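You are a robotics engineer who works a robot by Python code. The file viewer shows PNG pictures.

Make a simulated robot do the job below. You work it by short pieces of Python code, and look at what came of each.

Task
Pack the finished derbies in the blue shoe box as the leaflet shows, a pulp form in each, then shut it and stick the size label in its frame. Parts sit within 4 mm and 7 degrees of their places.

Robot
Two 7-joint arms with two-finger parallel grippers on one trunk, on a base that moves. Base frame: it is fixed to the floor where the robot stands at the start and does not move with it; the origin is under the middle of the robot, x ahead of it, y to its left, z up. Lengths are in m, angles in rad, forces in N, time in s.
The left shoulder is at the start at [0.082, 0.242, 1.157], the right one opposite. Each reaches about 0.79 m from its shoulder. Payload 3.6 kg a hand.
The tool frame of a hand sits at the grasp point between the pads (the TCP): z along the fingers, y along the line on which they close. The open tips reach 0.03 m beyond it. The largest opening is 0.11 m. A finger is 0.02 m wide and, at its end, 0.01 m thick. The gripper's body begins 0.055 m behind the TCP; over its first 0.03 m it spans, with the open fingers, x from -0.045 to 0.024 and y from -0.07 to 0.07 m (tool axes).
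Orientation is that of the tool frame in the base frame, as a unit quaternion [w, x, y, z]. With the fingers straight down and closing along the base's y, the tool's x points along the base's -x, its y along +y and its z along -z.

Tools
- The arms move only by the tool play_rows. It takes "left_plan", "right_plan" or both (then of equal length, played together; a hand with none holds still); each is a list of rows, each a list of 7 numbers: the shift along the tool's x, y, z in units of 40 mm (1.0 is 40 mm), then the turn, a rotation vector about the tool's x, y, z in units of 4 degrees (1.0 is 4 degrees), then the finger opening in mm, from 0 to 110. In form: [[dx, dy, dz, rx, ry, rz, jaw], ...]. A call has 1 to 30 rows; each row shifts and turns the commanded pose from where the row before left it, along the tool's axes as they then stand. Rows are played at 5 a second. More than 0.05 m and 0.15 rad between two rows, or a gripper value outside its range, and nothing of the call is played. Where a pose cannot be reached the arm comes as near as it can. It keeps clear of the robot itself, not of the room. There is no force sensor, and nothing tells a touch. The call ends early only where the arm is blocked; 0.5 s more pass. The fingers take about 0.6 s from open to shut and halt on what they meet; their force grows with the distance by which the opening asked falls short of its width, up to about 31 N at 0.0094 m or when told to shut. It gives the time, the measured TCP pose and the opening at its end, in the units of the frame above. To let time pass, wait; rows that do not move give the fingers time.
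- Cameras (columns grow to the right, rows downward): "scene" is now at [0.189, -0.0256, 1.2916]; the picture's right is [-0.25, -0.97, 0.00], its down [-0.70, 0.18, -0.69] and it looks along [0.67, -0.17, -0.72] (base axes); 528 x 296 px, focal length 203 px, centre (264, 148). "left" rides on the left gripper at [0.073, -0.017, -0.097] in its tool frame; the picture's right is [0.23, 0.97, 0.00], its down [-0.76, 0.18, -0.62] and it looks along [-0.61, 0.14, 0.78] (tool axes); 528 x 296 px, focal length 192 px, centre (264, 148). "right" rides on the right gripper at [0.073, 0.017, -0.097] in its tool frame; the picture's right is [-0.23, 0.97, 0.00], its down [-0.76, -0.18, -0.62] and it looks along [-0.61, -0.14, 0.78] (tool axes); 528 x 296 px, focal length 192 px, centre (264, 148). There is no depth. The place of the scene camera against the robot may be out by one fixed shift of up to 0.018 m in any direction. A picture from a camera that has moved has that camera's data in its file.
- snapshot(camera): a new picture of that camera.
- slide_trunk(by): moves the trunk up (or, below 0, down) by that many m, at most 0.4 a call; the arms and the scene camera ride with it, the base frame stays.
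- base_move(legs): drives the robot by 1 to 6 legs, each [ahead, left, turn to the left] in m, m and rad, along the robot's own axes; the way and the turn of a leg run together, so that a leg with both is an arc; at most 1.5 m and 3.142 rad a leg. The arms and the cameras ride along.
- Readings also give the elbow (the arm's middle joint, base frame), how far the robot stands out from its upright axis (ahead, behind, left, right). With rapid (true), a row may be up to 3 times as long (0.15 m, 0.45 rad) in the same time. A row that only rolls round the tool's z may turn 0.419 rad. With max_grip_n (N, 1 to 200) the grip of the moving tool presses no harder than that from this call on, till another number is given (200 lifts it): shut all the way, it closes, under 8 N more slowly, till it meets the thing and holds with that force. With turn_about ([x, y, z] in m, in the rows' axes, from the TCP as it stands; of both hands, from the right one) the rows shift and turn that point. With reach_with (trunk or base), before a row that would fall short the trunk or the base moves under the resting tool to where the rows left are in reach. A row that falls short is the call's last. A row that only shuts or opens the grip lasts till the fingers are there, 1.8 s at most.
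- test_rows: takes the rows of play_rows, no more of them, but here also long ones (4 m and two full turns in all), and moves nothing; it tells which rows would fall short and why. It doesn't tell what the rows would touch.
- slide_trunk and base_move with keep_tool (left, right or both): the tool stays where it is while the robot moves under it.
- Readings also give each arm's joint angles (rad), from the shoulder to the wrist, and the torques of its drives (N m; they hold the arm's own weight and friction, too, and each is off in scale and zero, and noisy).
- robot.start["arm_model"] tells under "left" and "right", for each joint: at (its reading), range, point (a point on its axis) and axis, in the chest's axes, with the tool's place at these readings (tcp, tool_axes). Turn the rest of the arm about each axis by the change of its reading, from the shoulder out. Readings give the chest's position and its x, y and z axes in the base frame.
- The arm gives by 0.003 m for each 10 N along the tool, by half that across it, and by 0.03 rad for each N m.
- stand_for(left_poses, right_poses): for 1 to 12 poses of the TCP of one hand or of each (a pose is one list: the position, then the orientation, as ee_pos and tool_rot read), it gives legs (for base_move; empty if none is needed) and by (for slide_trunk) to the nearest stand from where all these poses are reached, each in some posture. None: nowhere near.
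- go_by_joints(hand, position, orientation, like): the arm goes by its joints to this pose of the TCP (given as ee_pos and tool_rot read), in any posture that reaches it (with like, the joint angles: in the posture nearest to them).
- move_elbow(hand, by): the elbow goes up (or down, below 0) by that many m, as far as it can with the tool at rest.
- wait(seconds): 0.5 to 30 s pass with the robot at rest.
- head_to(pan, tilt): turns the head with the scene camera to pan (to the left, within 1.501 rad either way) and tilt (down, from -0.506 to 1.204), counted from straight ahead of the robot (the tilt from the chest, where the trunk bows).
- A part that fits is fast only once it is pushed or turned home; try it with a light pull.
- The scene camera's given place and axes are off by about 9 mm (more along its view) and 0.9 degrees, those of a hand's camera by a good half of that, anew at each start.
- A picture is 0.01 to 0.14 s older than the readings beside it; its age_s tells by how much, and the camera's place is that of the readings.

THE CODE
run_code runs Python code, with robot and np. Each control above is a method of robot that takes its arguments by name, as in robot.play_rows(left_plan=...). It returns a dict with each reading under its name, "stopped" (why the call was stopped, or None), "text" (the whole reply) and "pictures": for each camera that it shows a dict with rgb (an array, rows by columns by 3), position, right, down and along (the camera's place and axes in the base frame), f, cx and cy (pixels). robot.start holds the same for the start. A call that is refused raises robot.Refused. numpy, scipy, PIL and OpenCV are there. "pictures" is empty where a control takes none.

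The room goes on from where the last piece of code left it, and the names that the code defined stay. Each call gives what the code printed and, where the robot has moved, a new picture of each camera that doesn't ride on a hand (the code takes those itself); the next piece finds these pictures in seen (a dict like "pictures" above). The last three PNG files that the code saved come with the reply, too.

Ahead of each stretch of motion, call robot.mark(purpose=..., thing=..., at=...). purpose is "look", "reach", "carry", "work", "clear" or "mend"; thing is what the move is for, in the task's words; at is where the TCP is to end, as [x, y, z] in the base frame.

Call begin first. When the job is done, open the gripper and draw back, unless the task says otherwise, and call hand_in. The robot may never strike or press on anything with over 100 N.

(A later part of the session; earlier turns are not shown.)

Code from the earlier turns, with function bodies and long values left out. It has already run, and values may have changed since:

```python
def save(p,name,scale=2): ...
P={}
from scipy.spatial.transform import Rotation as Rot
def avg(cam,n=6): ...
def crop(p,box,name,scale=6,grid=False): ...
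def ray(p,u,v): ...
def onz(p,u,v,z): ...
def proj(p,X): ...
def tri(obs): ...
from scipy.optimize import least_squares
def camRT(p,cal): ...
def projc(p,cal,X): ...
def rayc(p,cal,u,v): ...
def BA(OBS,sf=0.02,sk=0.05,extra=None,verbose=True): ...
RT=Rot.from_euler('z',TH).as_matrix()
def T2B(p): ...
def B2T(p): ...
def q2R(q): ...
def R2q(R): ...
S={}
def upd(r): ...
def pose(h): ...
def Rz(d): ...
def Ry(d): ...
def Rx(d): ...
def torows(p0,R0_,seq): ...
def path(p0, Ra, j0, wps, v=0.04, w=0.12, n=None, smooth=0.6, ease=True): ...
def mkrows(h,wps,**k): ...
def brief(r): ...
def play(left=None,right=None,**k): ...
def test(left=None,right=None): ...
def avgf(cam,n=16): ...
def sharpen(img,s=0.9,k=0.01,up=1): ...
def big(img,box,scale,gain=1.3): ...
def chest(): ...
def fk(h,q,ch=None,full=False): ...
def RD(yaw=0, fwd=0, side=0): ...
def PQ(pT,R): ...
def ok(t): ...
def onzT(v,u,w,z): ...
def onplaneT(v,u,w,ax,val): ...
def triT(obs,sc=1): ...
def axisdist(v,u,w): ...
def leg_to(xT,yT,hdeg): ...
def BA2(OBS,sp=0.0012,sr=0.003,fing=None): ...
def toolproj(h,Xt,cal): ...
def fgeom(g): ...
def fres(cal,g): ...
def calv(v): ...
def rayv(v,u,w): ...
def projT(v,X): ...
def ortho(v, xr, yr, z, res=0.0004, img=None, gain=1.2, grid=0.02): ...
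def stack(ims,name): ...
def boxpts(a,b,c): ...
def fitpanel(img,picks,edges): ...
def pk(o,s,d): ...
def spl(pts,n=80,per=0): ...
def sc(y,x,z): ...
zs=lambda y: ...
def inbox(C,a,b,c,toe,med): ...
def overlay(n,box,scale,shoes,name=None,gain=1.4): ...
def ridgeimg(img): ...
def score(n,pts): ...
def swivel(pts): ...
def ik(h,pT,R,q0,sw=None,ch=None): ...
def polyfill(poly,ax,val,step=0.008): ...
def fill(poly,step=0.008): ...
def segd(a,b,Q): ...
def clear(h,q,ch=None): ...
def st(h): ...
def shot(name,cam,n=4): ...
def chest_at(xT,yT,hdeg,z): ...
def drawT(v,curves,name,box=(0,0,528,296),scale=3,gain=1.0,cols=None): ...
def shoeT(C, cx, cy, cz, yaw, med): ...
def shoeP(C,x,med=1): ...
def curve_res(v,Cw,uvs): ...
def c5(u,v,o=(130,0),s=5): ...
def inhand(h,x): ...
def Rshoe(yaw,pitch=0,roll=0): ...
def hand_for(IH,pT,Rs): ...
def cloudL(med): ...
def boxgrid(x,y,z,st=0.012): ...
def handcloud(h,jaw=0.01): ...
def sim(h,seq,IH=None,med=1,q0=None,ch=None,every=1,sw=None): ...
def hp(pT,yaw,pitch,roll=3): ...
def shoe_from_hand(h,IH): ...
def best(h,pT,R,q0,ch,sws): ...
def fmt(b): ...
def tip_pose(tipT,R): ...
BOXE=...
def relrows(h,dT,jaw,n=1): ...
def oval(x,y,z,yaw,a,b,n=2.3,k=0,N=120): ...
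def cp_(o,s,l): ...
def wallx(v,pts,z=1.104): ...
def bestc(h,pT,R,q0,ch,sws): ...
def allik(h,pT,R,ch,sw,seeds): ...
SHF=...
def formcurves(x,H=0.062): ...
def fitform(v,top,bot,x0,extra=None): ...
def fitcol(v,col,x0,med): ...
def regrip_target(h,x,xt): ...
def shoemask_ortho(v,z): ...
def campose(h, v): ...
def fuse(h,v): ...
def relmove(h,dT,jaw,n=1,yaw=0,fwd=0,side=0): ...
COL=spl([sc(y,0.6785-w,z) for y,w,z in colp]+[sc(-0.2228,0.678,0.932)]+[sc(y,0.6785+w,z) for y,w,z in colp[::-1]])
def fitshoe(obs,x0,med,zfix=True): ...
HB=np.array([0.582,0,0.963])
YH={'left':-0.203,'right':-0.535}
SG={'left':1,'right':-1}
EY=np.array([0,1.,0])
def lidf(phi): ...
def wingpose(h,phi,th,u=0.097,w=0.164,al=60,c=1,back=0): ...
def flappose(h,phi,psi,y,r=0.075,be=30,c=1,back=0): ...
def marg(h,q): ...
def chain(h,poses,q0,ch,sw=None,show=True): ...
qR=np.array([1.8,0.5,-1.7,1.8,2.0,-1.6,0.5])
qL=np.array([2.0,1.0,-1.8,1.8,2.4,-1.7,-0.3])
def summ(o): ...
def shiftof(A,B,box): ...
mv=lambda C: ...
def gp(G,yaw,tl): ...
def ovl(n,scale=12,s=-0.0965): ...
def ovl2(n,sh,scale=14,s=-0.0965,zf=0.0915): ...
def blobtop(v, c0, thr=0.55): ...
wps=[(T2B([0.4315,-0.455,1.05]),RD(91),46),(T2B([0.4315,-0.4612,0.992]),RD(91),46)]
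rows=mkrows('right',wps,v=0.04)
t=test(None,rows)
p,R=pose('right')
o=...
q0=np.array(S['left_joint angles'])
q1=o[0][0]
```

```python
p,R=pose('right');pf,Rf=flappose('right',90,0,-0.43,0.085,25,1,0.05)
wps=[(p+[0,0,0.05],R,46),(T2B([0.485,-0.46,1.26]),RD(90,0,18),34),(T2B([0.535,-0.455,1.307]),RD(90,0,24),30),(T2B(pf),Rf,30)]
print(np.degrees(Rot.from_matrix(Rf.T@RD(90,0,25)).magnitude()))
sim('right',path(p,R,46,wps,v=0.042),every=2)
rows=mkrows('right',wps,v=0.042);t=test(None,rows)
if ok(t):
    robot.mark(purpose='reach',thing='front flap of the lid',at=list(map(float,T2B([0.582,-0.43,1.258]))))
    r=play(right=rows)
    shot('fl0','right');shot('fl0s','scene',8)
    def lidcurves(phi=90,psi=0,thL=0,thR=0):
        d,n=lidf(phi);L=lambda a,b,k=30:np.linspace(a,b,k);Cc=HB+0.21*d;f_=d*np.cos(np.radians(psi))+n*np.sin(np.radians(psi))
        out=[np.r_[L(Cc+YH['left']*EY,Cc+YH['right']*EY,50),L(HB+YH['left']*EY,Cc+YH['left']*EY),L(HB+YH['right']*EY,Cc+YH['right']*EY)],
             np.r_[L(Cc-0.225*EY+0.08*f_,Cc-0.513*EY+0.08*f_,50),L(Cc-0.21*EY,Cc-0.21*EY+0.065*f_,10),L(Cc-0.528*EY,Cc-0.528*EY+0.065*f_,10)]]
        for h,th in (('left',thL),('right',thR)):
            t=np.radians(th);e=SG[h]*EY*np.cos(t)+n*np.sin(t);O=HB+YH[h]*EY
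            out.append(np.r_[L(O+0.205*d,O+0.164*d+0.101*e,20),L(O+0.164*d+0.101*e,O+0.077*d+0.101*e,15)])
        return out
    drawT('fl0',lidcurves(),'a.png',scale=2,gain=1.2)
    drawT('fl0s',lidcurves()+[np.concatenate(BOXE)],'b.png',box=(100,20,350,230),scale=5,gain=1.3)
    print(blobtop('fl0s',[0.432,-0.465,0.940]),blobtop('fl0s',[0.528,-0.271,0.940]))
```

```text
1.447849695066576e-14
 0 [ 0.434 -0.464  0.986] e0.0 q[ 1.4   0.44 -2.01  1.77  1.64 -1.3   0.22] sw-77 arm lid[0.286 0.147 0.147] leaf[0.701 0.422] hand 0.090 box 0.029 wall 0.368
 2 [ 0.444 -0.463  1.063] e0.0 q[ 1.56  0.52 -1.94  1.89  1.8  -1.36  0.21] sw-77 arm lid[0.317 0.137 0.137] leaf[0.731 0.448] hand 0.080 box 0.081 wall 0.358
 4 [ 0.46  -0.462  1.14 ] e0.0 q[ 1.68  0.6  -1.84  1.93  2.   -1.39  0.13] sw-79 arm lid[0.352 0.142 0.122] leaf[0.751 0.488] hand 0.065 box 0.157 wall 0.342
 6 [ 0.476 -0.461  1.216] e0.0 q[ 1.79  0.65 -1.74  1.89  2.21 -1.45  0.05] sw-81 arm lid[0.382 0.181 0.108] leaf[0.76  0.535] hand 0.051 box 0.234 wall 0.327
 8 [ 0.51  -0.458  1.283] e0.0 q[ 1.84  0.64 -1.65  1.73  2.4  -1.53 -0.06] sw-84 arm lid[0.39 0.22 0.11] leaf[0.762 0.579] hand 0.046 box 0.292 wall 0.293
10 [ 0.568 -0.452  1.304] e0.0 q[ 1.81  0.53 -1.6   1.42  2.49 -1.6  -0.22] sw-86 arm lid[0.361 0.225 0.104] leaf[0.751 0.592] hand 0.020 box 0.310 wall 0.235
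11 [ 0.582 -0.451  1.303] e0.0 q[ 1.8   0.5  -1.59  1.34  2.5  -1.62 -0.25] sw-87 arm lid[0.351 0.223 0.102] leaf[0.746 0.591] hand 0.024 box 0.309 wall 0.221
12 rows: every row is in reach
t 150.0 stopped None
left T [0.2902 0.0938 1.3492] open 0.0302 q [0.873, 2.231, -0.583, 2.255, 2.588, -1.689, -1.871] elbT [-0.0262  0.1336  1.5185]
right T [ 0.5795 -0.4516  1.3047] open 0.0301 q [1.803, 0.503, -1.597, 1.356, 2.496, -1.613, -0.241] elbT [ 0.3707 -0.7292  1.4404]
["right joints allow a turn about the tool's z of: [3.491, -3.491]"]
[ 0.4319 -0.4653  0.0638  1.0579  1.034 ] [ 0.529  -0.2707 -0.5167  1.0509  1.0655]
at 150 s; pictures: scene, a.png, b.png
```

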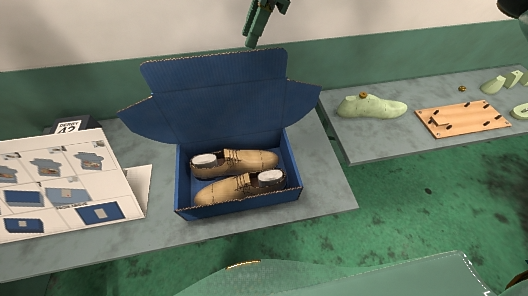

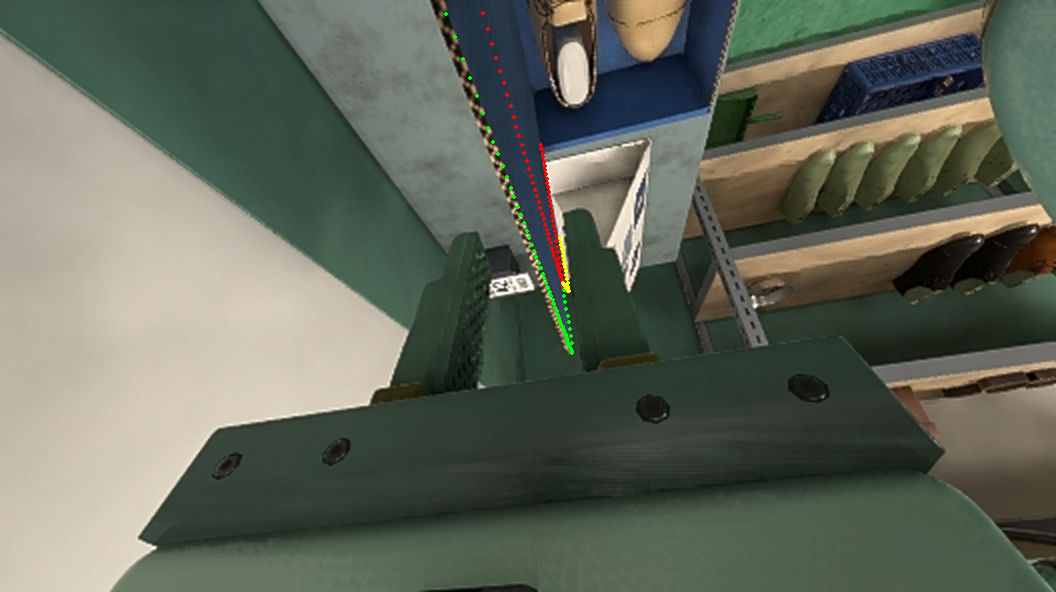

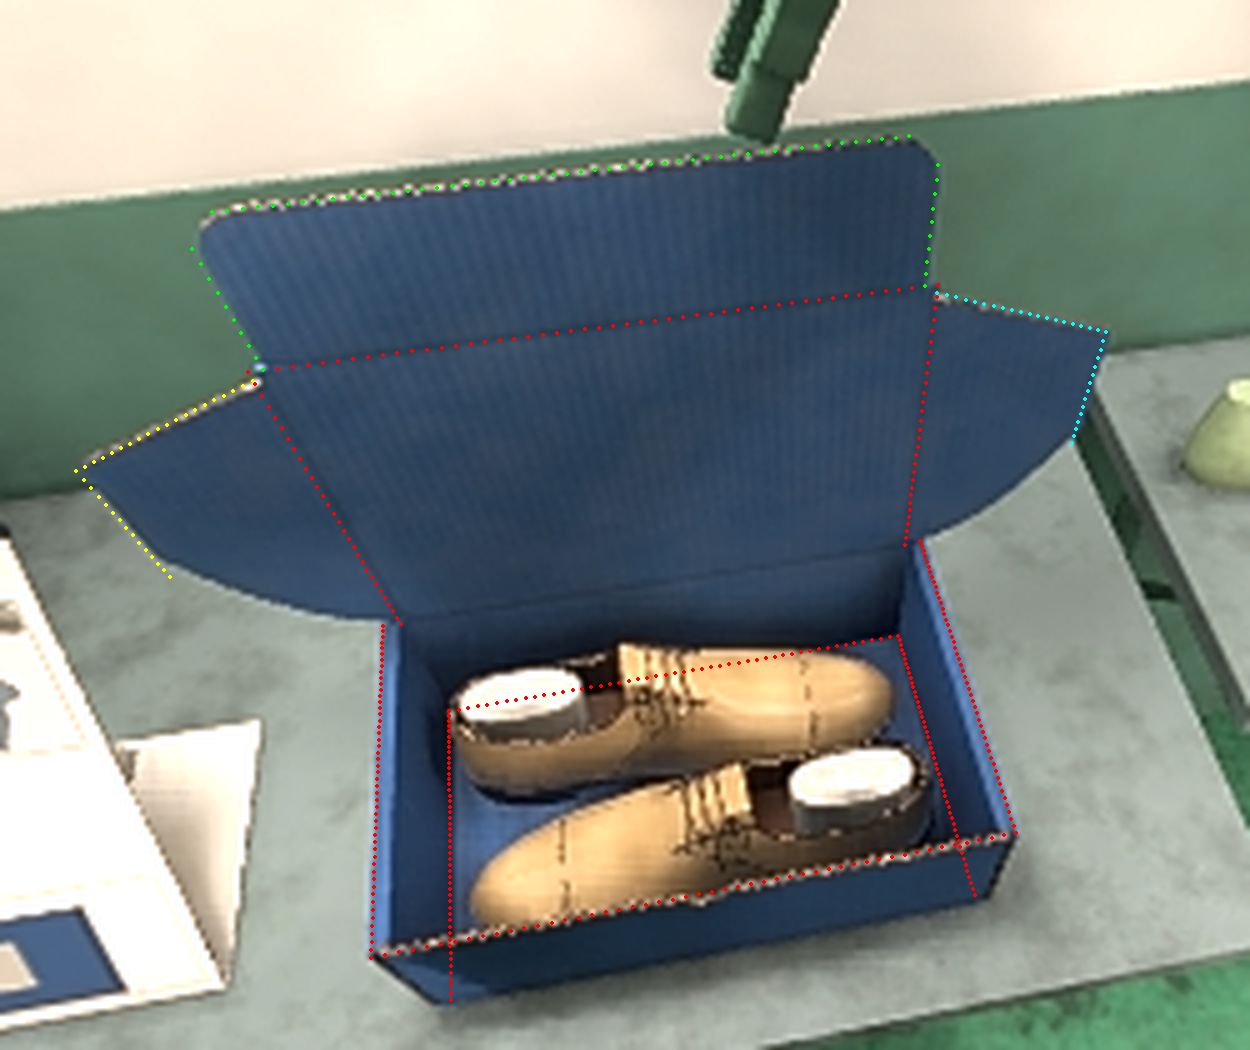

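```python
pc,Rc=campose('right','fl0');print(B2T(pc))
e1=onzT('fl0',(438/2,0),1.253) if False else None
edge=[(441,0),(466,70),(492,150),(521,225)]
xs=[onzT('fl0',np.array(u)/2,1.253)[0] for u in edge];print(np.round(xs,4))
dx=np.mean(xs)-B2T(pc)[0];print('flap minus tcp',dx)
fuse('right','fl0');p,R=pose('right');XL=B2T(p)[0]+dx;print('flap x',XL)
HB=np.array([XL,0,0.963])
pf,Rf=flappose('right',90,0,-0.43,0.085,25,1)
r=play(right=torows(p,R,path(p,R,30,[(T2B(pf),Rf,14)],n=3,ease=False))+[[0,0,0,0,0,0,0]],max_grip_n=12)
shot('fl1','right')
print(S['right_opening'])
def flaprows(a0,a1,step=7.0,jaw=0):
    n=int(np.ceil(abs(a1-a0)/step));seq=[flappose('right',90,t,-0.43,0.085,25,1) for t in np.linspace(a0,a1,n+1)]
    return torows(T2B(seq[0][0]),seq[0][1],[(T2B(a),b,jaw) for a,b in seq[1:]])
rows=flaprows(0,50);t=test(None,rows+flaprows(50,120))
if ok(t) and S['right_opening']<0.006:
    robot.mark(purpose='work',thing='front flap of the lid',at=list(map(float,T2B(flappose('right',90,120,-0.43,0.085,25,1)[0]))))
    r=play(right=rows)
    shot('fl2','right');shot('fl2s','scene')
    stack([drawT('fl1',lidcurves(),None,scale=2,gain=1.2),drawT('fl2',lidcurves(90,50),None,scale=2,gain=1.2)],'a.png')
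    drawT('fl2s',lidcurves(90,50)+[np.concatenate(BOXE)],'b.png',box=(100,20,350,230),scale=4,gain=1.3)
```

```text
[ 0.5798 -0.4505  1.3056]
Traceback (most recent call last):
  File "code115", line 4, in <module>
    xs=[onzT('fl0',np.array(u)/2,1.253)[0] for u in edge];print(np.round(xs,4))
        ~~~~^^^^^^^^^^^^^^^^^^^^^^^^^^^
TypeError: onzT() missing 1 required positional argument: 'z'
at 150 s; pictures: none, as the robot has not moved
```

```python
xs=[onzT('fl0',u/2,v_/2,1.253)[0] for u,v_ in edge];print(np.round(xs,4))
dx=np.mean(xs)-B2T(pc)[0];print('flap minus tcp',dx)
assert abs(dx)<0.007
fuse('right','fl0');p,R=pose('right');XL=B2T(p)[0]+dx;print('flap x',XL)
HB=np.array([XL,0,0.963])
pf,Rf=flappose('right',90,0,-0.43,0.085,25,1)
r=play(right=torows(p,R,path(p,R,30,[(T2B(pf),Rf,14)],n=3,ease=False))+[[0,0,0,0,0,0,0]],max_grip_n=12)
shot('fl1','right')
print(S['right_opening'])
def flaprows(a0,a1,step=7.0,jaw=0):
    n=int(np.ceil(abs(a1-a0)/step));seq=[flappose('right',90,t,-0.43,0.085,25,1) for t in np.linspace(a0,a1,n+1)]
    return torows(T2B(seq[0][0]),seq[0][1],[(T2B(a),b,jaw) for a,b in seq[1:]])
rows=flaprows(0,50);t=test(None,rows+flaprows(50,120))
if ok(t) and S['right_opening']<0.006:
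    robot.mark(purpose='work',thing='front flap of the lid',at=list(map(float,T2B(flappose('right',90,120,-0.43,0.085,25,1)[0]))))
    r=play(right=rows)
    shot('fl2','right');shot('fl2s','scene')
    stack([drawT('fl1',lidcurves(),None,scale=2,gain=1.2),drawT('fl2',lidcurves(90,50),None,scale=2,gain=1.2)],'a.png')
    drawT('fl2s',lidcurves(90,50)+[np.concatenate(BOXE)],'b.png',box=(100,20,350,230),scale=4,gain=1.3)
```

```text
[0.5819 0.5822 0.5835 0.5835]
flap minus tcp 0.0029917748582446446
flap x 0.5826257918575626
t 151.7 stopped None
left T [0.2903 0.0936 1.3493] open 0.0302 q [0.873, 2.231, -0.585, 2.255, 2.588, -1.689, -1.871] elbT [-0.0262  0.1336  1.5185]
right T [ 0.583  -0.4314  1.2563] open 0.0029 q [1.707, 0.466, -1.599, 1.368, 2.374, -1.508, -0.269] elbT [ 0.3835 -0.7176  1.4146]
["right joints allow a turn about the tool's z of: [3.665, -3.491]"]
0.0029
18 rows: every row is in reach
t 153.9 stopped None
left T [0.2892 0.0938 1.3509] open 0.0302 q [0.867, 2.239, -0.564, 2.243, 2.613, -1.703, -1.873] elbT [-0.0282  0.1309  1.5164]
right T [ 0.5151 -0.4293  1.2296] open 0.0044 q [1.59, 0.749, -1.7, 2.257, 0.911, -1.199, 0.375] elbT [ 0.3349 -0.7962  1.3719]
["right joints allow a turn about the tool's z of: [3.665, -4.189]"]
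at 154 s; pictures: scene, a.png, b.png
```

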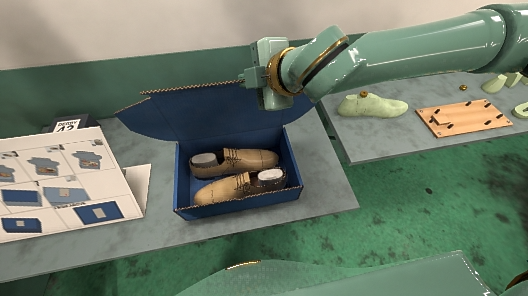

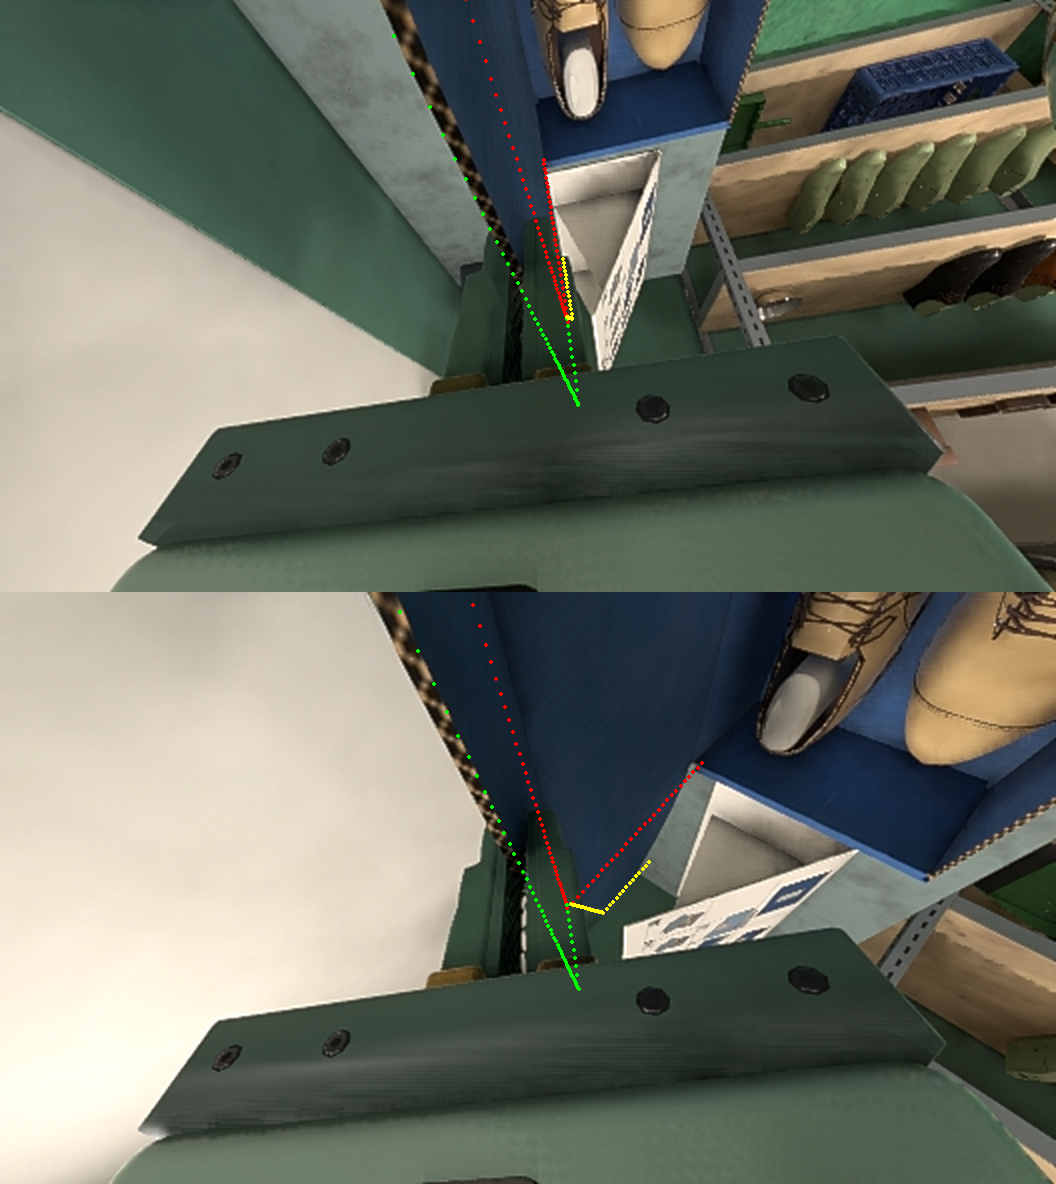

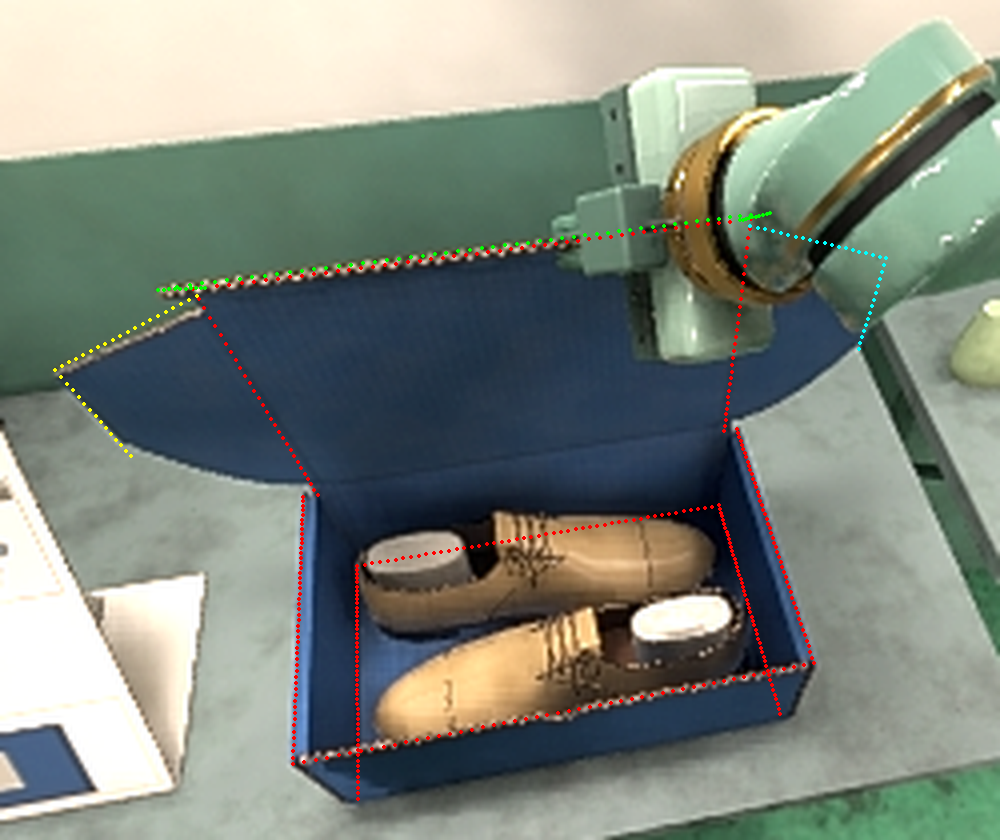

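```python
shot('fl2','right',8);shot('fl2s','scene',8)
big(P['fl2']['rgb'].astype(float),(170,0,430,200),5,2.2).save('a.png')
stack([big(P['fl0s']['rgb'].astype(float),(105,70,335,170),5,1.7),big(P['fl2s']['rgb'].astype(float),(105,70,335,170),5,1.7)],'b.png')
print(S['right_joint torques'])
p,R=pose('right');pf,Rf=flappose('right',90,50,-0.43,0.085,25,1);print(np.degrees(Rot.from_matrix(RT.T@R@Rf.T@RT).as_rotvec()),B2T(p)-pf,B2T(campose('right','fl2')[0])-pf)
```

```text
[11.22, -0.14, 4.6, 0.63, -0.32, -0.07, -0.11]
[0.1313 0.0838 0.2311] [-0.0024  0.0007  0.002 ] [-0.002   0.001   0.0013]
at 154 s; pictures: a.png, b.png
```

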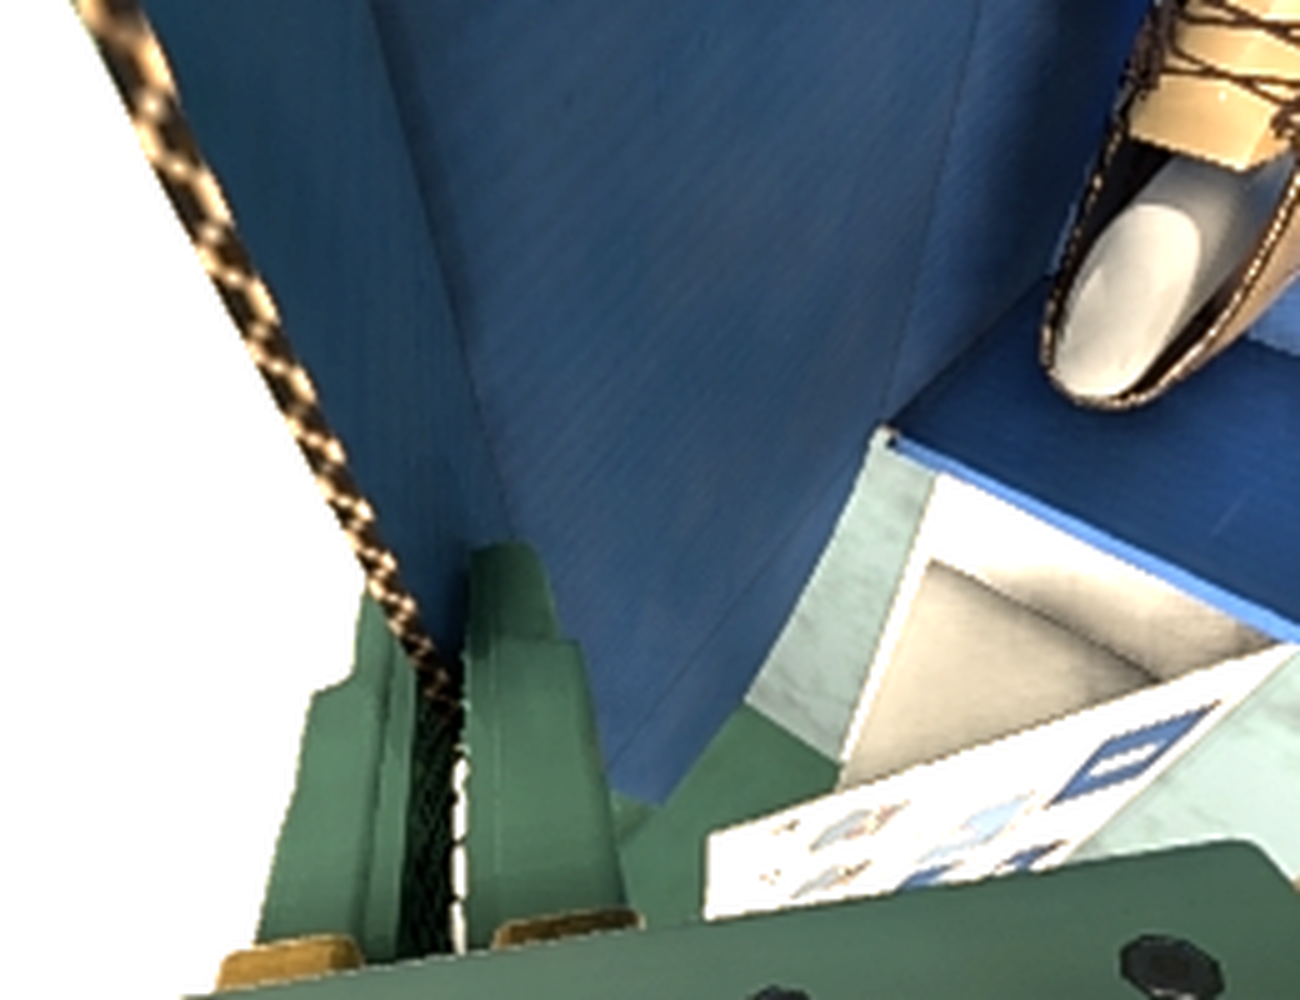

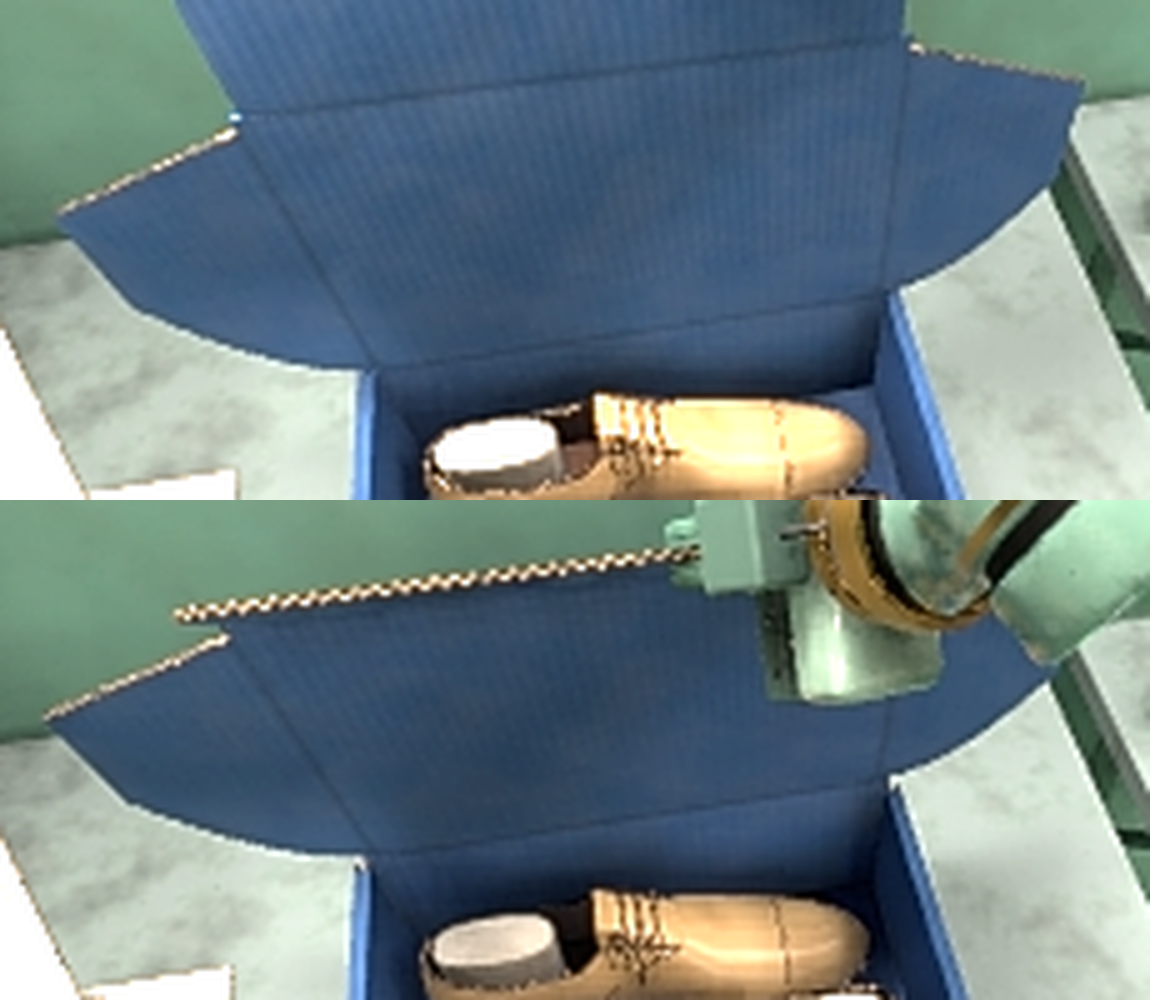

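```python
def lidmodel(bw,phi,psi,thL=0,thR=0,HZ=0.963,X0=0.5828,LL=0.21):
    H=np.array([X0+(HZ-0.852)*np.sin(np.radians(bw)),0,0.852+(HZ-0.852)*np.cos(np.radians(bw))])
    d,n=lidf(phi);L=lambda a,b,k=30:np.linspace(a,b,k);Cc=H+LL*d;f_=d*np.cos(np.radians(psi))+n*np.sin(np.radians(psi))
    o={'hinge':L(H-0.203*EY,H-0.535*EY,50),'crease':L(Cc-0.203*EY,Cc-0.535*EY,50),'edge':L(Cc-0.222*EY+0.08*f_,Cc-0.516*EY+0.08*f_,50)}
    for h,th in (('left',thL),('right',thR)):
        t=np.radians(th);e=SG[h]*EY*np.cos(t)+n*np.sin(t);O=H+YH[h]*EY
        o['root'+h[0]]=L(O,O+LL*d);o['top'+h[0]]=L(O+0.205*d,O+0.164*d+0.101*e,20);o['out'+h[0]]=L(O+0.164*d+0.101*e,O+0.08*d+0.101*e,15)
    return o
def fitlid(obs,x0,free,show=True,**k):
    x0=np.array(x0,float)
    def full(z): x=x0.copy();x[free]=z;return x
    def f(z):
        m=lidmodel(*full(z),**k);return np.concatenate([curve_res(v,m[c],u) for v,c,u in obs]+[(z-x0[free])*0.01])
    s=least_squares(f,x0[free],diff_step=None,x_scale=5.0)
    if show: print('bw,phi,psi,thL,thR',full(s.x).round(1),s.fun.round(1))
    return full(s.x)
o1=(170,0);o2=(105,70)
obs=[('fl2','crease',cp_(o1,5,[(372,0),(420,170),(470,360),(510,520)])),('fl2','hinge',cp_(o1,5,[(980,0),(945,180),(905,330),(888,410)])),('fl2','rootl',cp_(o1,5,[(620,770),(760,590)])),
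('fl2','edge',cp_(o1,5,[(112,10),(240,290),(380,570)])),('fl2s','hinge',cp_(o2,5,[(375,355),(630,320),(885,277)])),('fl2s','edge',cp_(o2,5,[(185,113),(450,82),(690,55)])),('fl2s','topl',cp_(o2,5,[(220,139),(60,212)]))]
X=fitlid(obs,[0,90,50,0,0],[0,1,2])
obs0=[('fl0s','hinge',cp_(o2,5,[(378,365),(630,335),(885,292)])),('fl0s','crease',cp_(o2,5,[(245,115),(570,78),(900,38)])),('fl0s','topl',cp_(o2,5,[(230,134),(70,208)]))]
fitlid(obs0,[0,90,0,0,0],[0,1])
drawT('fl2',list(lidmodel(*X).values()),'a.png',box=(170,0,430,200),scale=4,gain=2.0)
```

```text
bw,phi,psi,thL,thR [ 4.6 84.9 40.5  0.   0. ] [-0.4  0.  -0.2 -0.7 -1.   0.5 -0.4  0.  -0.8 -1.   0.8 -1.  -0.7 -0.4  0.5 -1.7  0.3  0.8  1.4 -0.6  0.3  0.  -0.1 -0.1]
bw,phi,psi,thL,thR [ 1.  89.3  0.   0.   0. ] [-1.1  0.8  1.2 -0.8  0.   0.4 -0.9  0.5  0.  -0. ]
at 154 s; pictures: a.png
```

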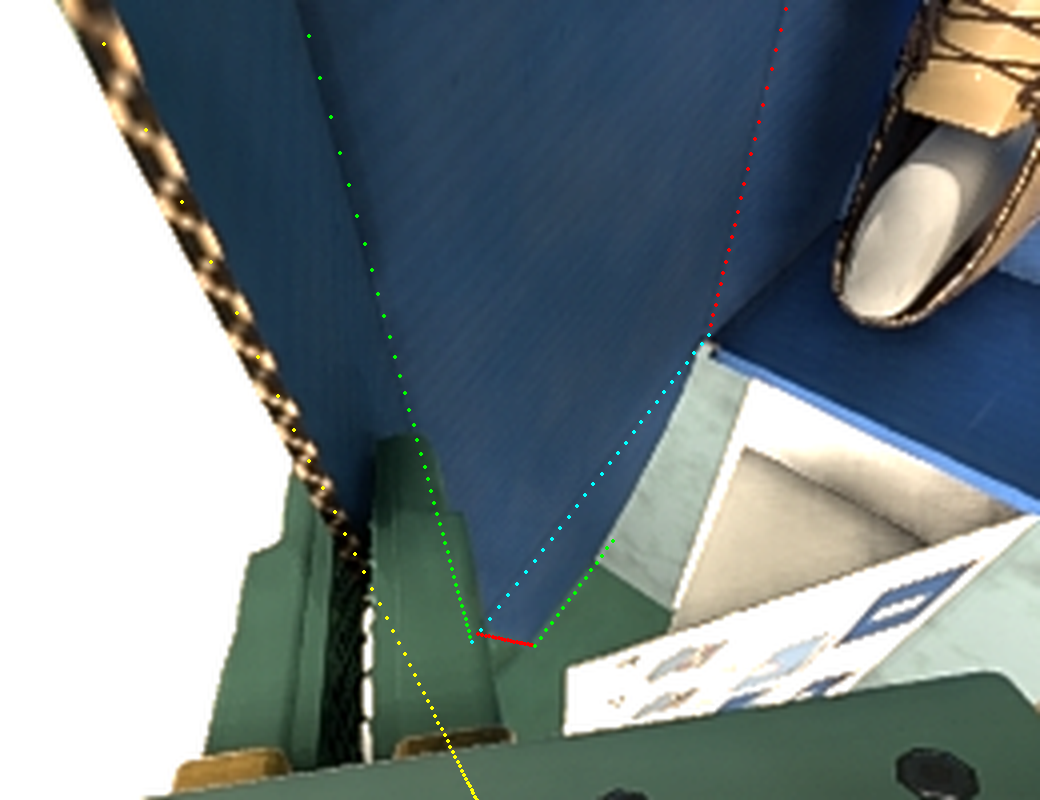

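```python
def fp(ang,cx,cz):
    p_,R_=flappose('right',90,ang,-0.43,0.085,25,1);return T2B(p_+[cx-HB[0],0,cz-1.173]),R_
def flaprows2(a,b,step=7.0,jaw=0):
    n=int(np.ceil(abs(b[0]-a[0])/step));seq=[fp(*t) for t in np.linspace(a,b,n+1)]
    return torows(*seq[0],[(p_,R_,jaw) for p_,R_ in seq[1:]])
FA=(50,HB[0],1.173);FB=(105,0.572,1.175)
chain('right',[(B2T(p_),R_) for p_,R_ in [fp(*t) for t in [FA,FB,(125,0.568,1.175),(140,0.566,1.175),(155,0.566,1.175)]]],S['right_joint angles'],None)
rows=flaprows2(FA,FB);t=test(None,rows+flaprows2(FB,(145,0.566,1.175)))
r=play(right=rows)
shot('fl3','right',6);shot('fl3s','scene',6)
m=list(lidmodel(3,84,94).values())
drawT('fl3',m,'a.png',box=(150,0,450,250),scale=4,gain=2.0)
drawT('fl3s',m+[np.concatenate(BOXE)],'b.png',box=(100,50,350,230),scale=5,gain=1.5)
print(S['right_joint torques'],B2T(pose('right')[0]-fp(*FB)[0]))
```

```text
[ 0.518 -0.43   1.228] [ 1.59  0.75 -1.7   2.24  0.91 -1.19  0.37] e0.0 m0.27 sw-86
    [ 0.49  -0.43   1.153] [ 1.22  0.59 -2.14  2.02 -0.54 -1.71  0.96] e0.0 m0.43 sw-78
    [ 0.498 -0.43   1.126] [ 1.09  0.47 -2.15  1.65 -0.8  -1.9   1.16] e0.0 m0.42 sw-75
    [ 0.511 -0.43   1.11 ] [ 0.99  0.36 -2.09  1.28 -0.92 -2.06  1.34] e0.0 m0.47 sw-74
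    [ 0.53  -0.43   1.098] [ 0.87  0.18 -1.96  0.76 -0.99 -2.27  1.65] e0.0 m0.58 sw-78
14 rows: every row is in reach
t 156.0 stopped None
left T [0.2902 0.0938 1.3491] open 0.0302 q [0.871, 2.234, -0.574, 2.25, 2.599, -1.696, -1.871] elbT [-0.0272  0.133   1.5202]
right T [ 0.4908 -0.4306  1.1525] open 0.003 q [1.025, 0.656, -1.918, 2.007, -0.726, -1.501, 0.81] elbT [ 0.3043 -0.7724  1.2303]
["right joints allow a turn about the tool's z of: [2.793, -4.363]"]
[10.95, 1.38, 4.39, 3.63, -0.34, -0.4, -0.04] [ 0.0009 -0.0006 -0.0005]
at 156 s; pictures: scene, a.png, b.png
```

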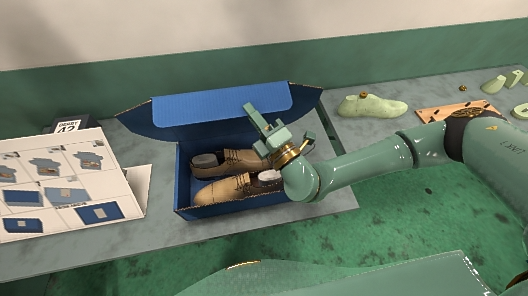

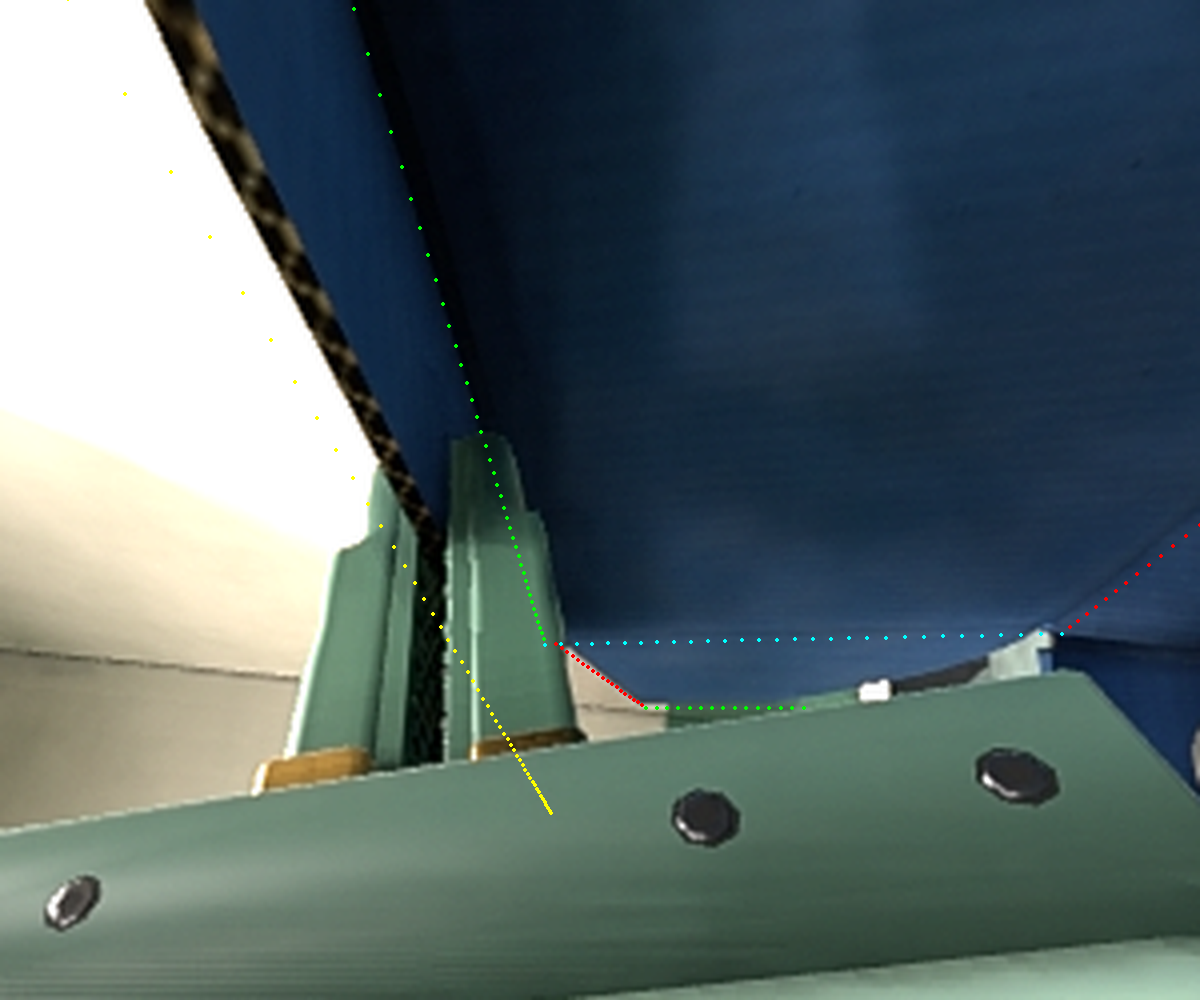

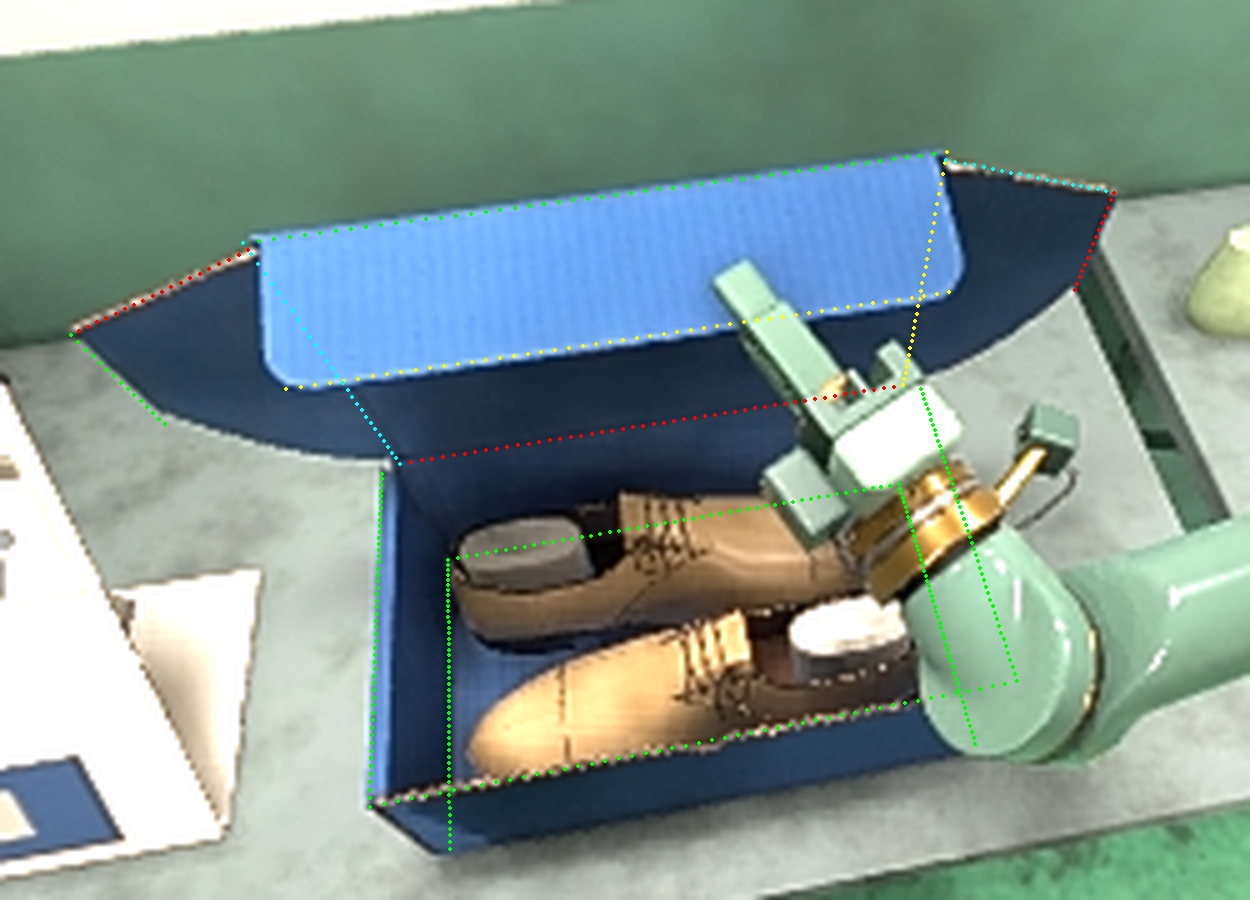

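```python
FC=(110,0.575,1.177)
rows=flaprows2(FB,FC,step=2.6)
r=play(right=rows)
shot('fl4','right',4);shot('fl4s','scene',6)
r=play(right=[[0,0,0,0,0,0,44],[0,0,0,0,0,0,44]])
shot('fl5','right',4);shot('fl5s','scene',6)
m=list(lidmodel(0,88,106).values())
stack([drawT(k,m,None,box=(150,0,450,200),scale=3,gain=2.0) for k in ('fl4','fl5')],'a.png')
stack([drawT(k,m+[np.concatenate(BOXE)],None,box=(100,60,350,180),scale=5,gain=1.5) for k in ('fl4s','fl5s')],'b.png')
```

```text
t 156.8 stopped None
left T [0.2901 0.0937 1.349 ] open 0.0302 q [0.871, 2.234, -0.574, 2.25, 2.599, -1.696, -1.871] elbT [-0.0272  0.133   1.5202]
right T [ 0.4948 -0.4311  1.1474] open 0.003 q [1.007, 0.632, -1.922, 1.923, -0.813, -1.524, 0.859] elbT [ 0.3066 -0.7693  1.2225]
["right joints allow a turn about the tool's z of: [2.443, -4.363]"]
t 157.6 stopped None
left T [0.2903 0.0936 1.3489] open 0.0302 q [0.871, 2.234, -0.574, 2.25, 2.599, -1.696, -1.871] elbT [-0.0272  0.133   1.5202]
right T [ 0.4957 -0.4303  1.1469] open 0.0441 q [1.005, 0.632, -1.922, 1.92, -0.819, -1.525, 0.862] elbT [ 0.3066 -0.7693  1.2225]
["right joints allow a turn about the tool's z of: [2.443, -4.363]"]
at 158 s; pictures: scene, a.png, b.png
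```

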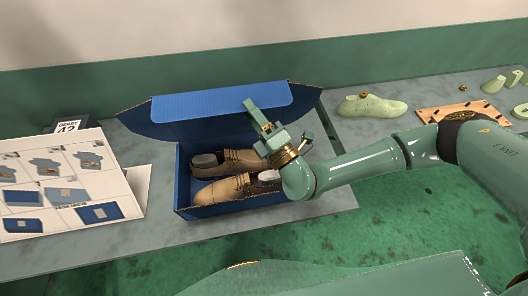

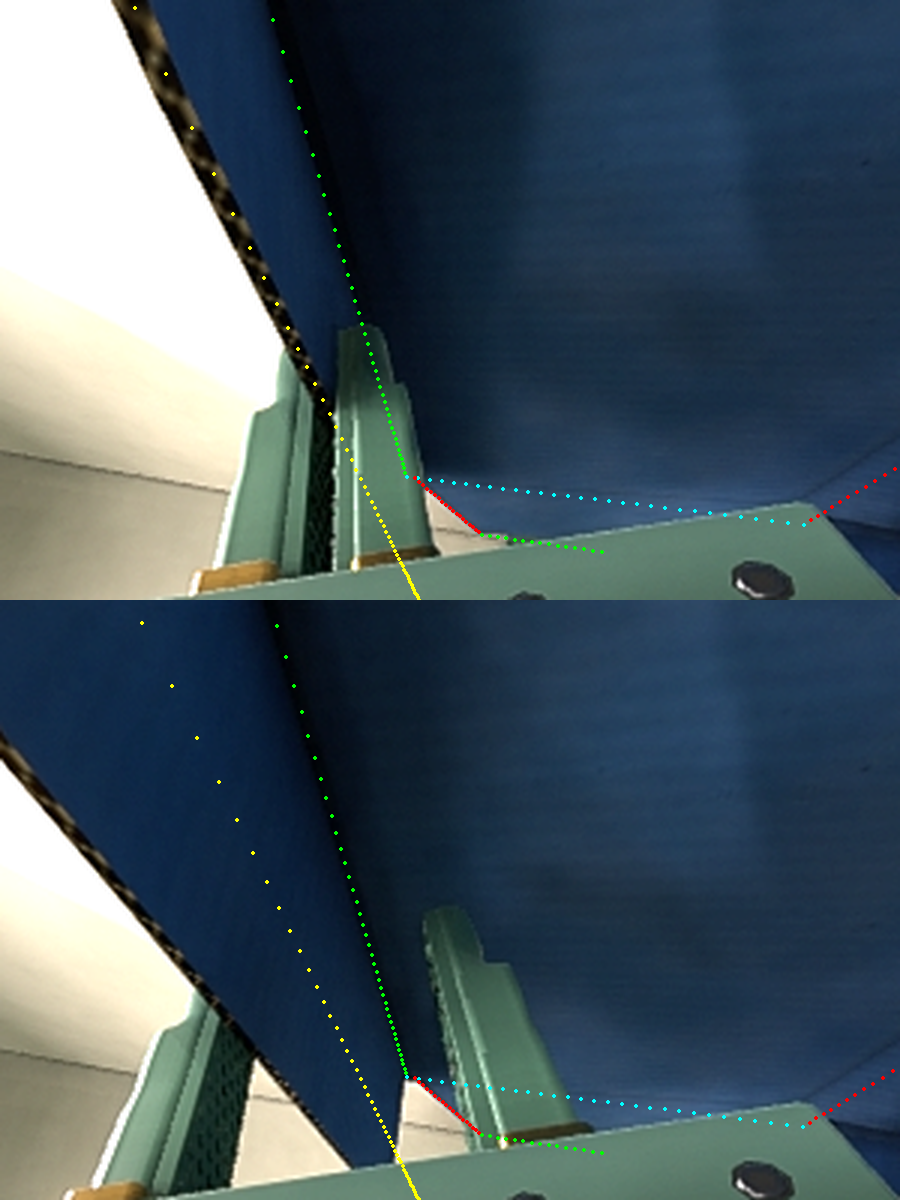

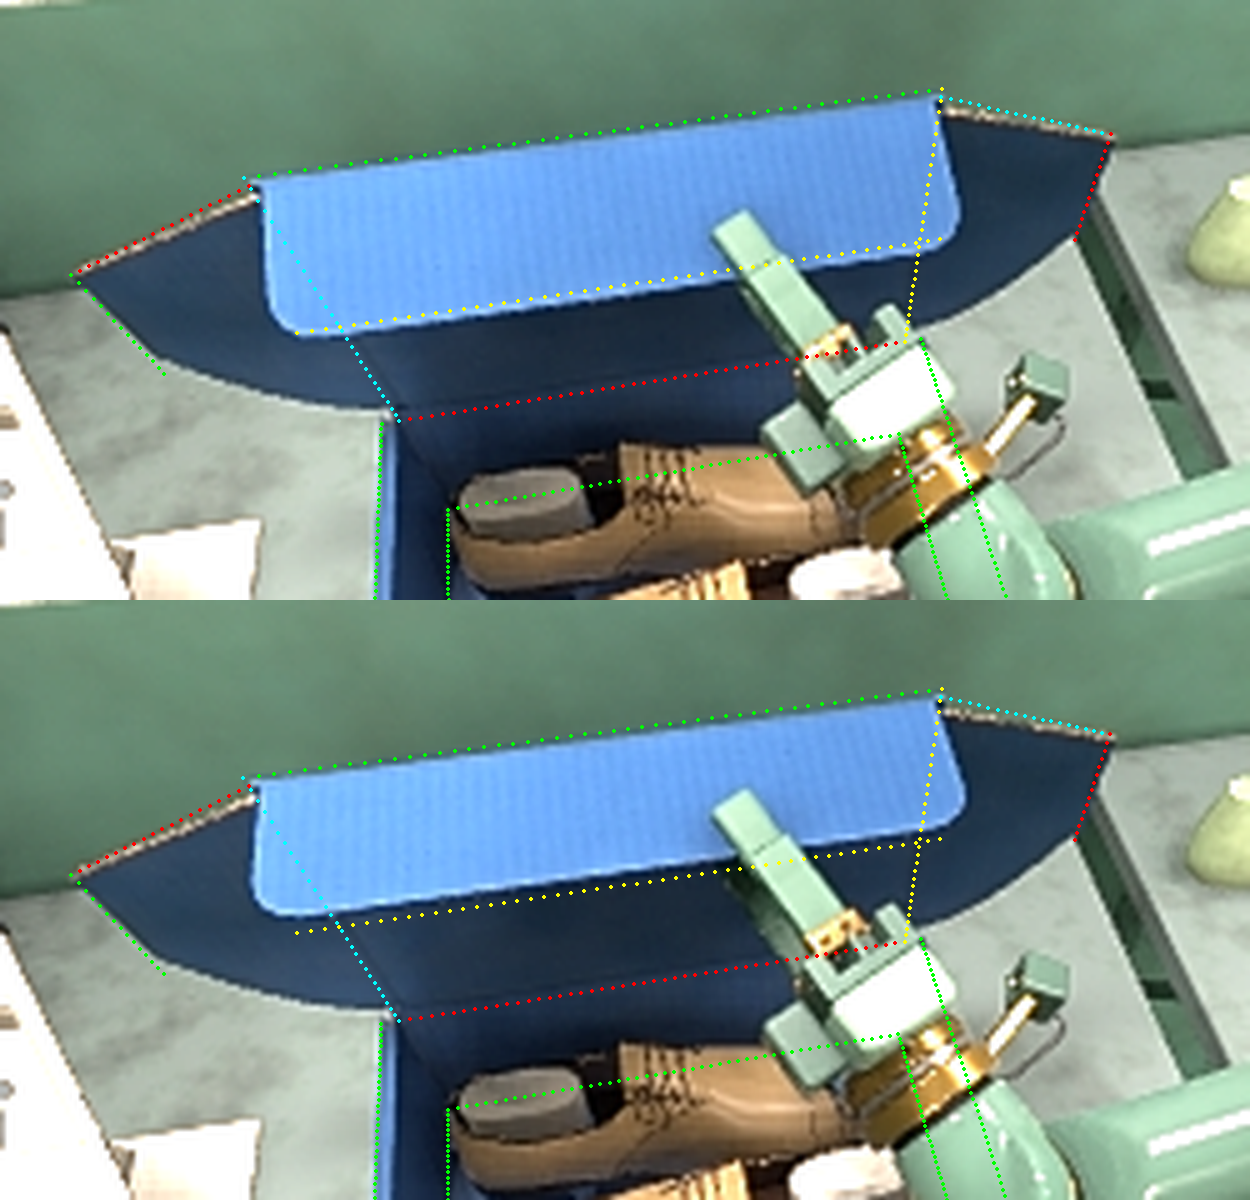

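```python
o1=(150,0);o2=(100,60)
obs4=[('fl4','edge',cp_(o1,3,[(135,5),(215,205),(310,385)])),('fl4s','edge',cp_(o2,5,[(320,337),(600,298),(930,250)])),('fl4s','crease',cp_(o2,5,[(270,184),(600,142),(920,99)])),('fl4s','topl',cp_(o2,5,[(245,199),(90,268)])),('fl4s','hinge',cp_(o2,5,[(392,408)])),('fl4','crease',cp_(o1,3,[(275,5),(310,160),(345,290)]))]
X4=fitlid(obs4,[0,88,106,0,0],[0,1,2],HZ=0.962)
obs5=[('fl5','edge',cp_(o1,3,[(5,145),(120,295),(250,450),(345,560)])),('fl5s','edge',cp_(o2,5,[(300,316),(600,274),(935,227)])),('fl5s','crease',cp_(o2,5,[(270,183),(600,142),(920,99)])),('fl5s','topl',cp_(o2,5,[(245,199),(90,268)])),('fl5s','hinge',cp_(o2,5,[(392,412)])),('fl5','crease',cp_(o1,3,[(278,10),(312,160),(350,300)]))]
X5=fitlid(obs5,[0,88,96,0,0],[0,1,2],HZ=0.962)
for v,X_ in (('fl4',X4),('fl5',X5)):
    pc,Rc=campose('right',v);m=lidmodel(*X_,HZ=0.962);e=m['edge'][np.argmin(abs(m['edge'][:,1]+0.43))];print(v,'edge in tool',Rc.T@(T2B(e)-pc),'crease',m['crease'][0])
big(P['fl5']['rgb'].astype(float),(180,90,300,200),9,1.8).save('a.png')
```

```text
bw,phi,psi,thL,thR [  4.1  84.8 103.    0.    0. ] [ 2.5 -2.9 -0.8 -0.5 -0.1 -0.1  0.   0.1 -0.3 -0.4  0.7 -1.9  1.8 -1.4 -2.3  0.  -0.  -0. ]
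bw,phi,psi,thL,thR [ 4.  84.8 87.9  0.   0. ] [ 1.  -1.2 -0.6  0.5 -0.1  0.1  0.3 -0.2  0.  -0.3 -0.3  0.7 -1.6  2.  -1.  -1.8  0.  -0.  -0.1]
fl4 edge in tool [ 0.0032  0.001  -0.0014] crease [ 0.5716 -0.203   1.1708]
fl5 edge in tool [ 0.0034 -0.0199  0.0026] crease [ 0.5714 -0.203   1.1709]
at 158 s; pictures: a.png
```

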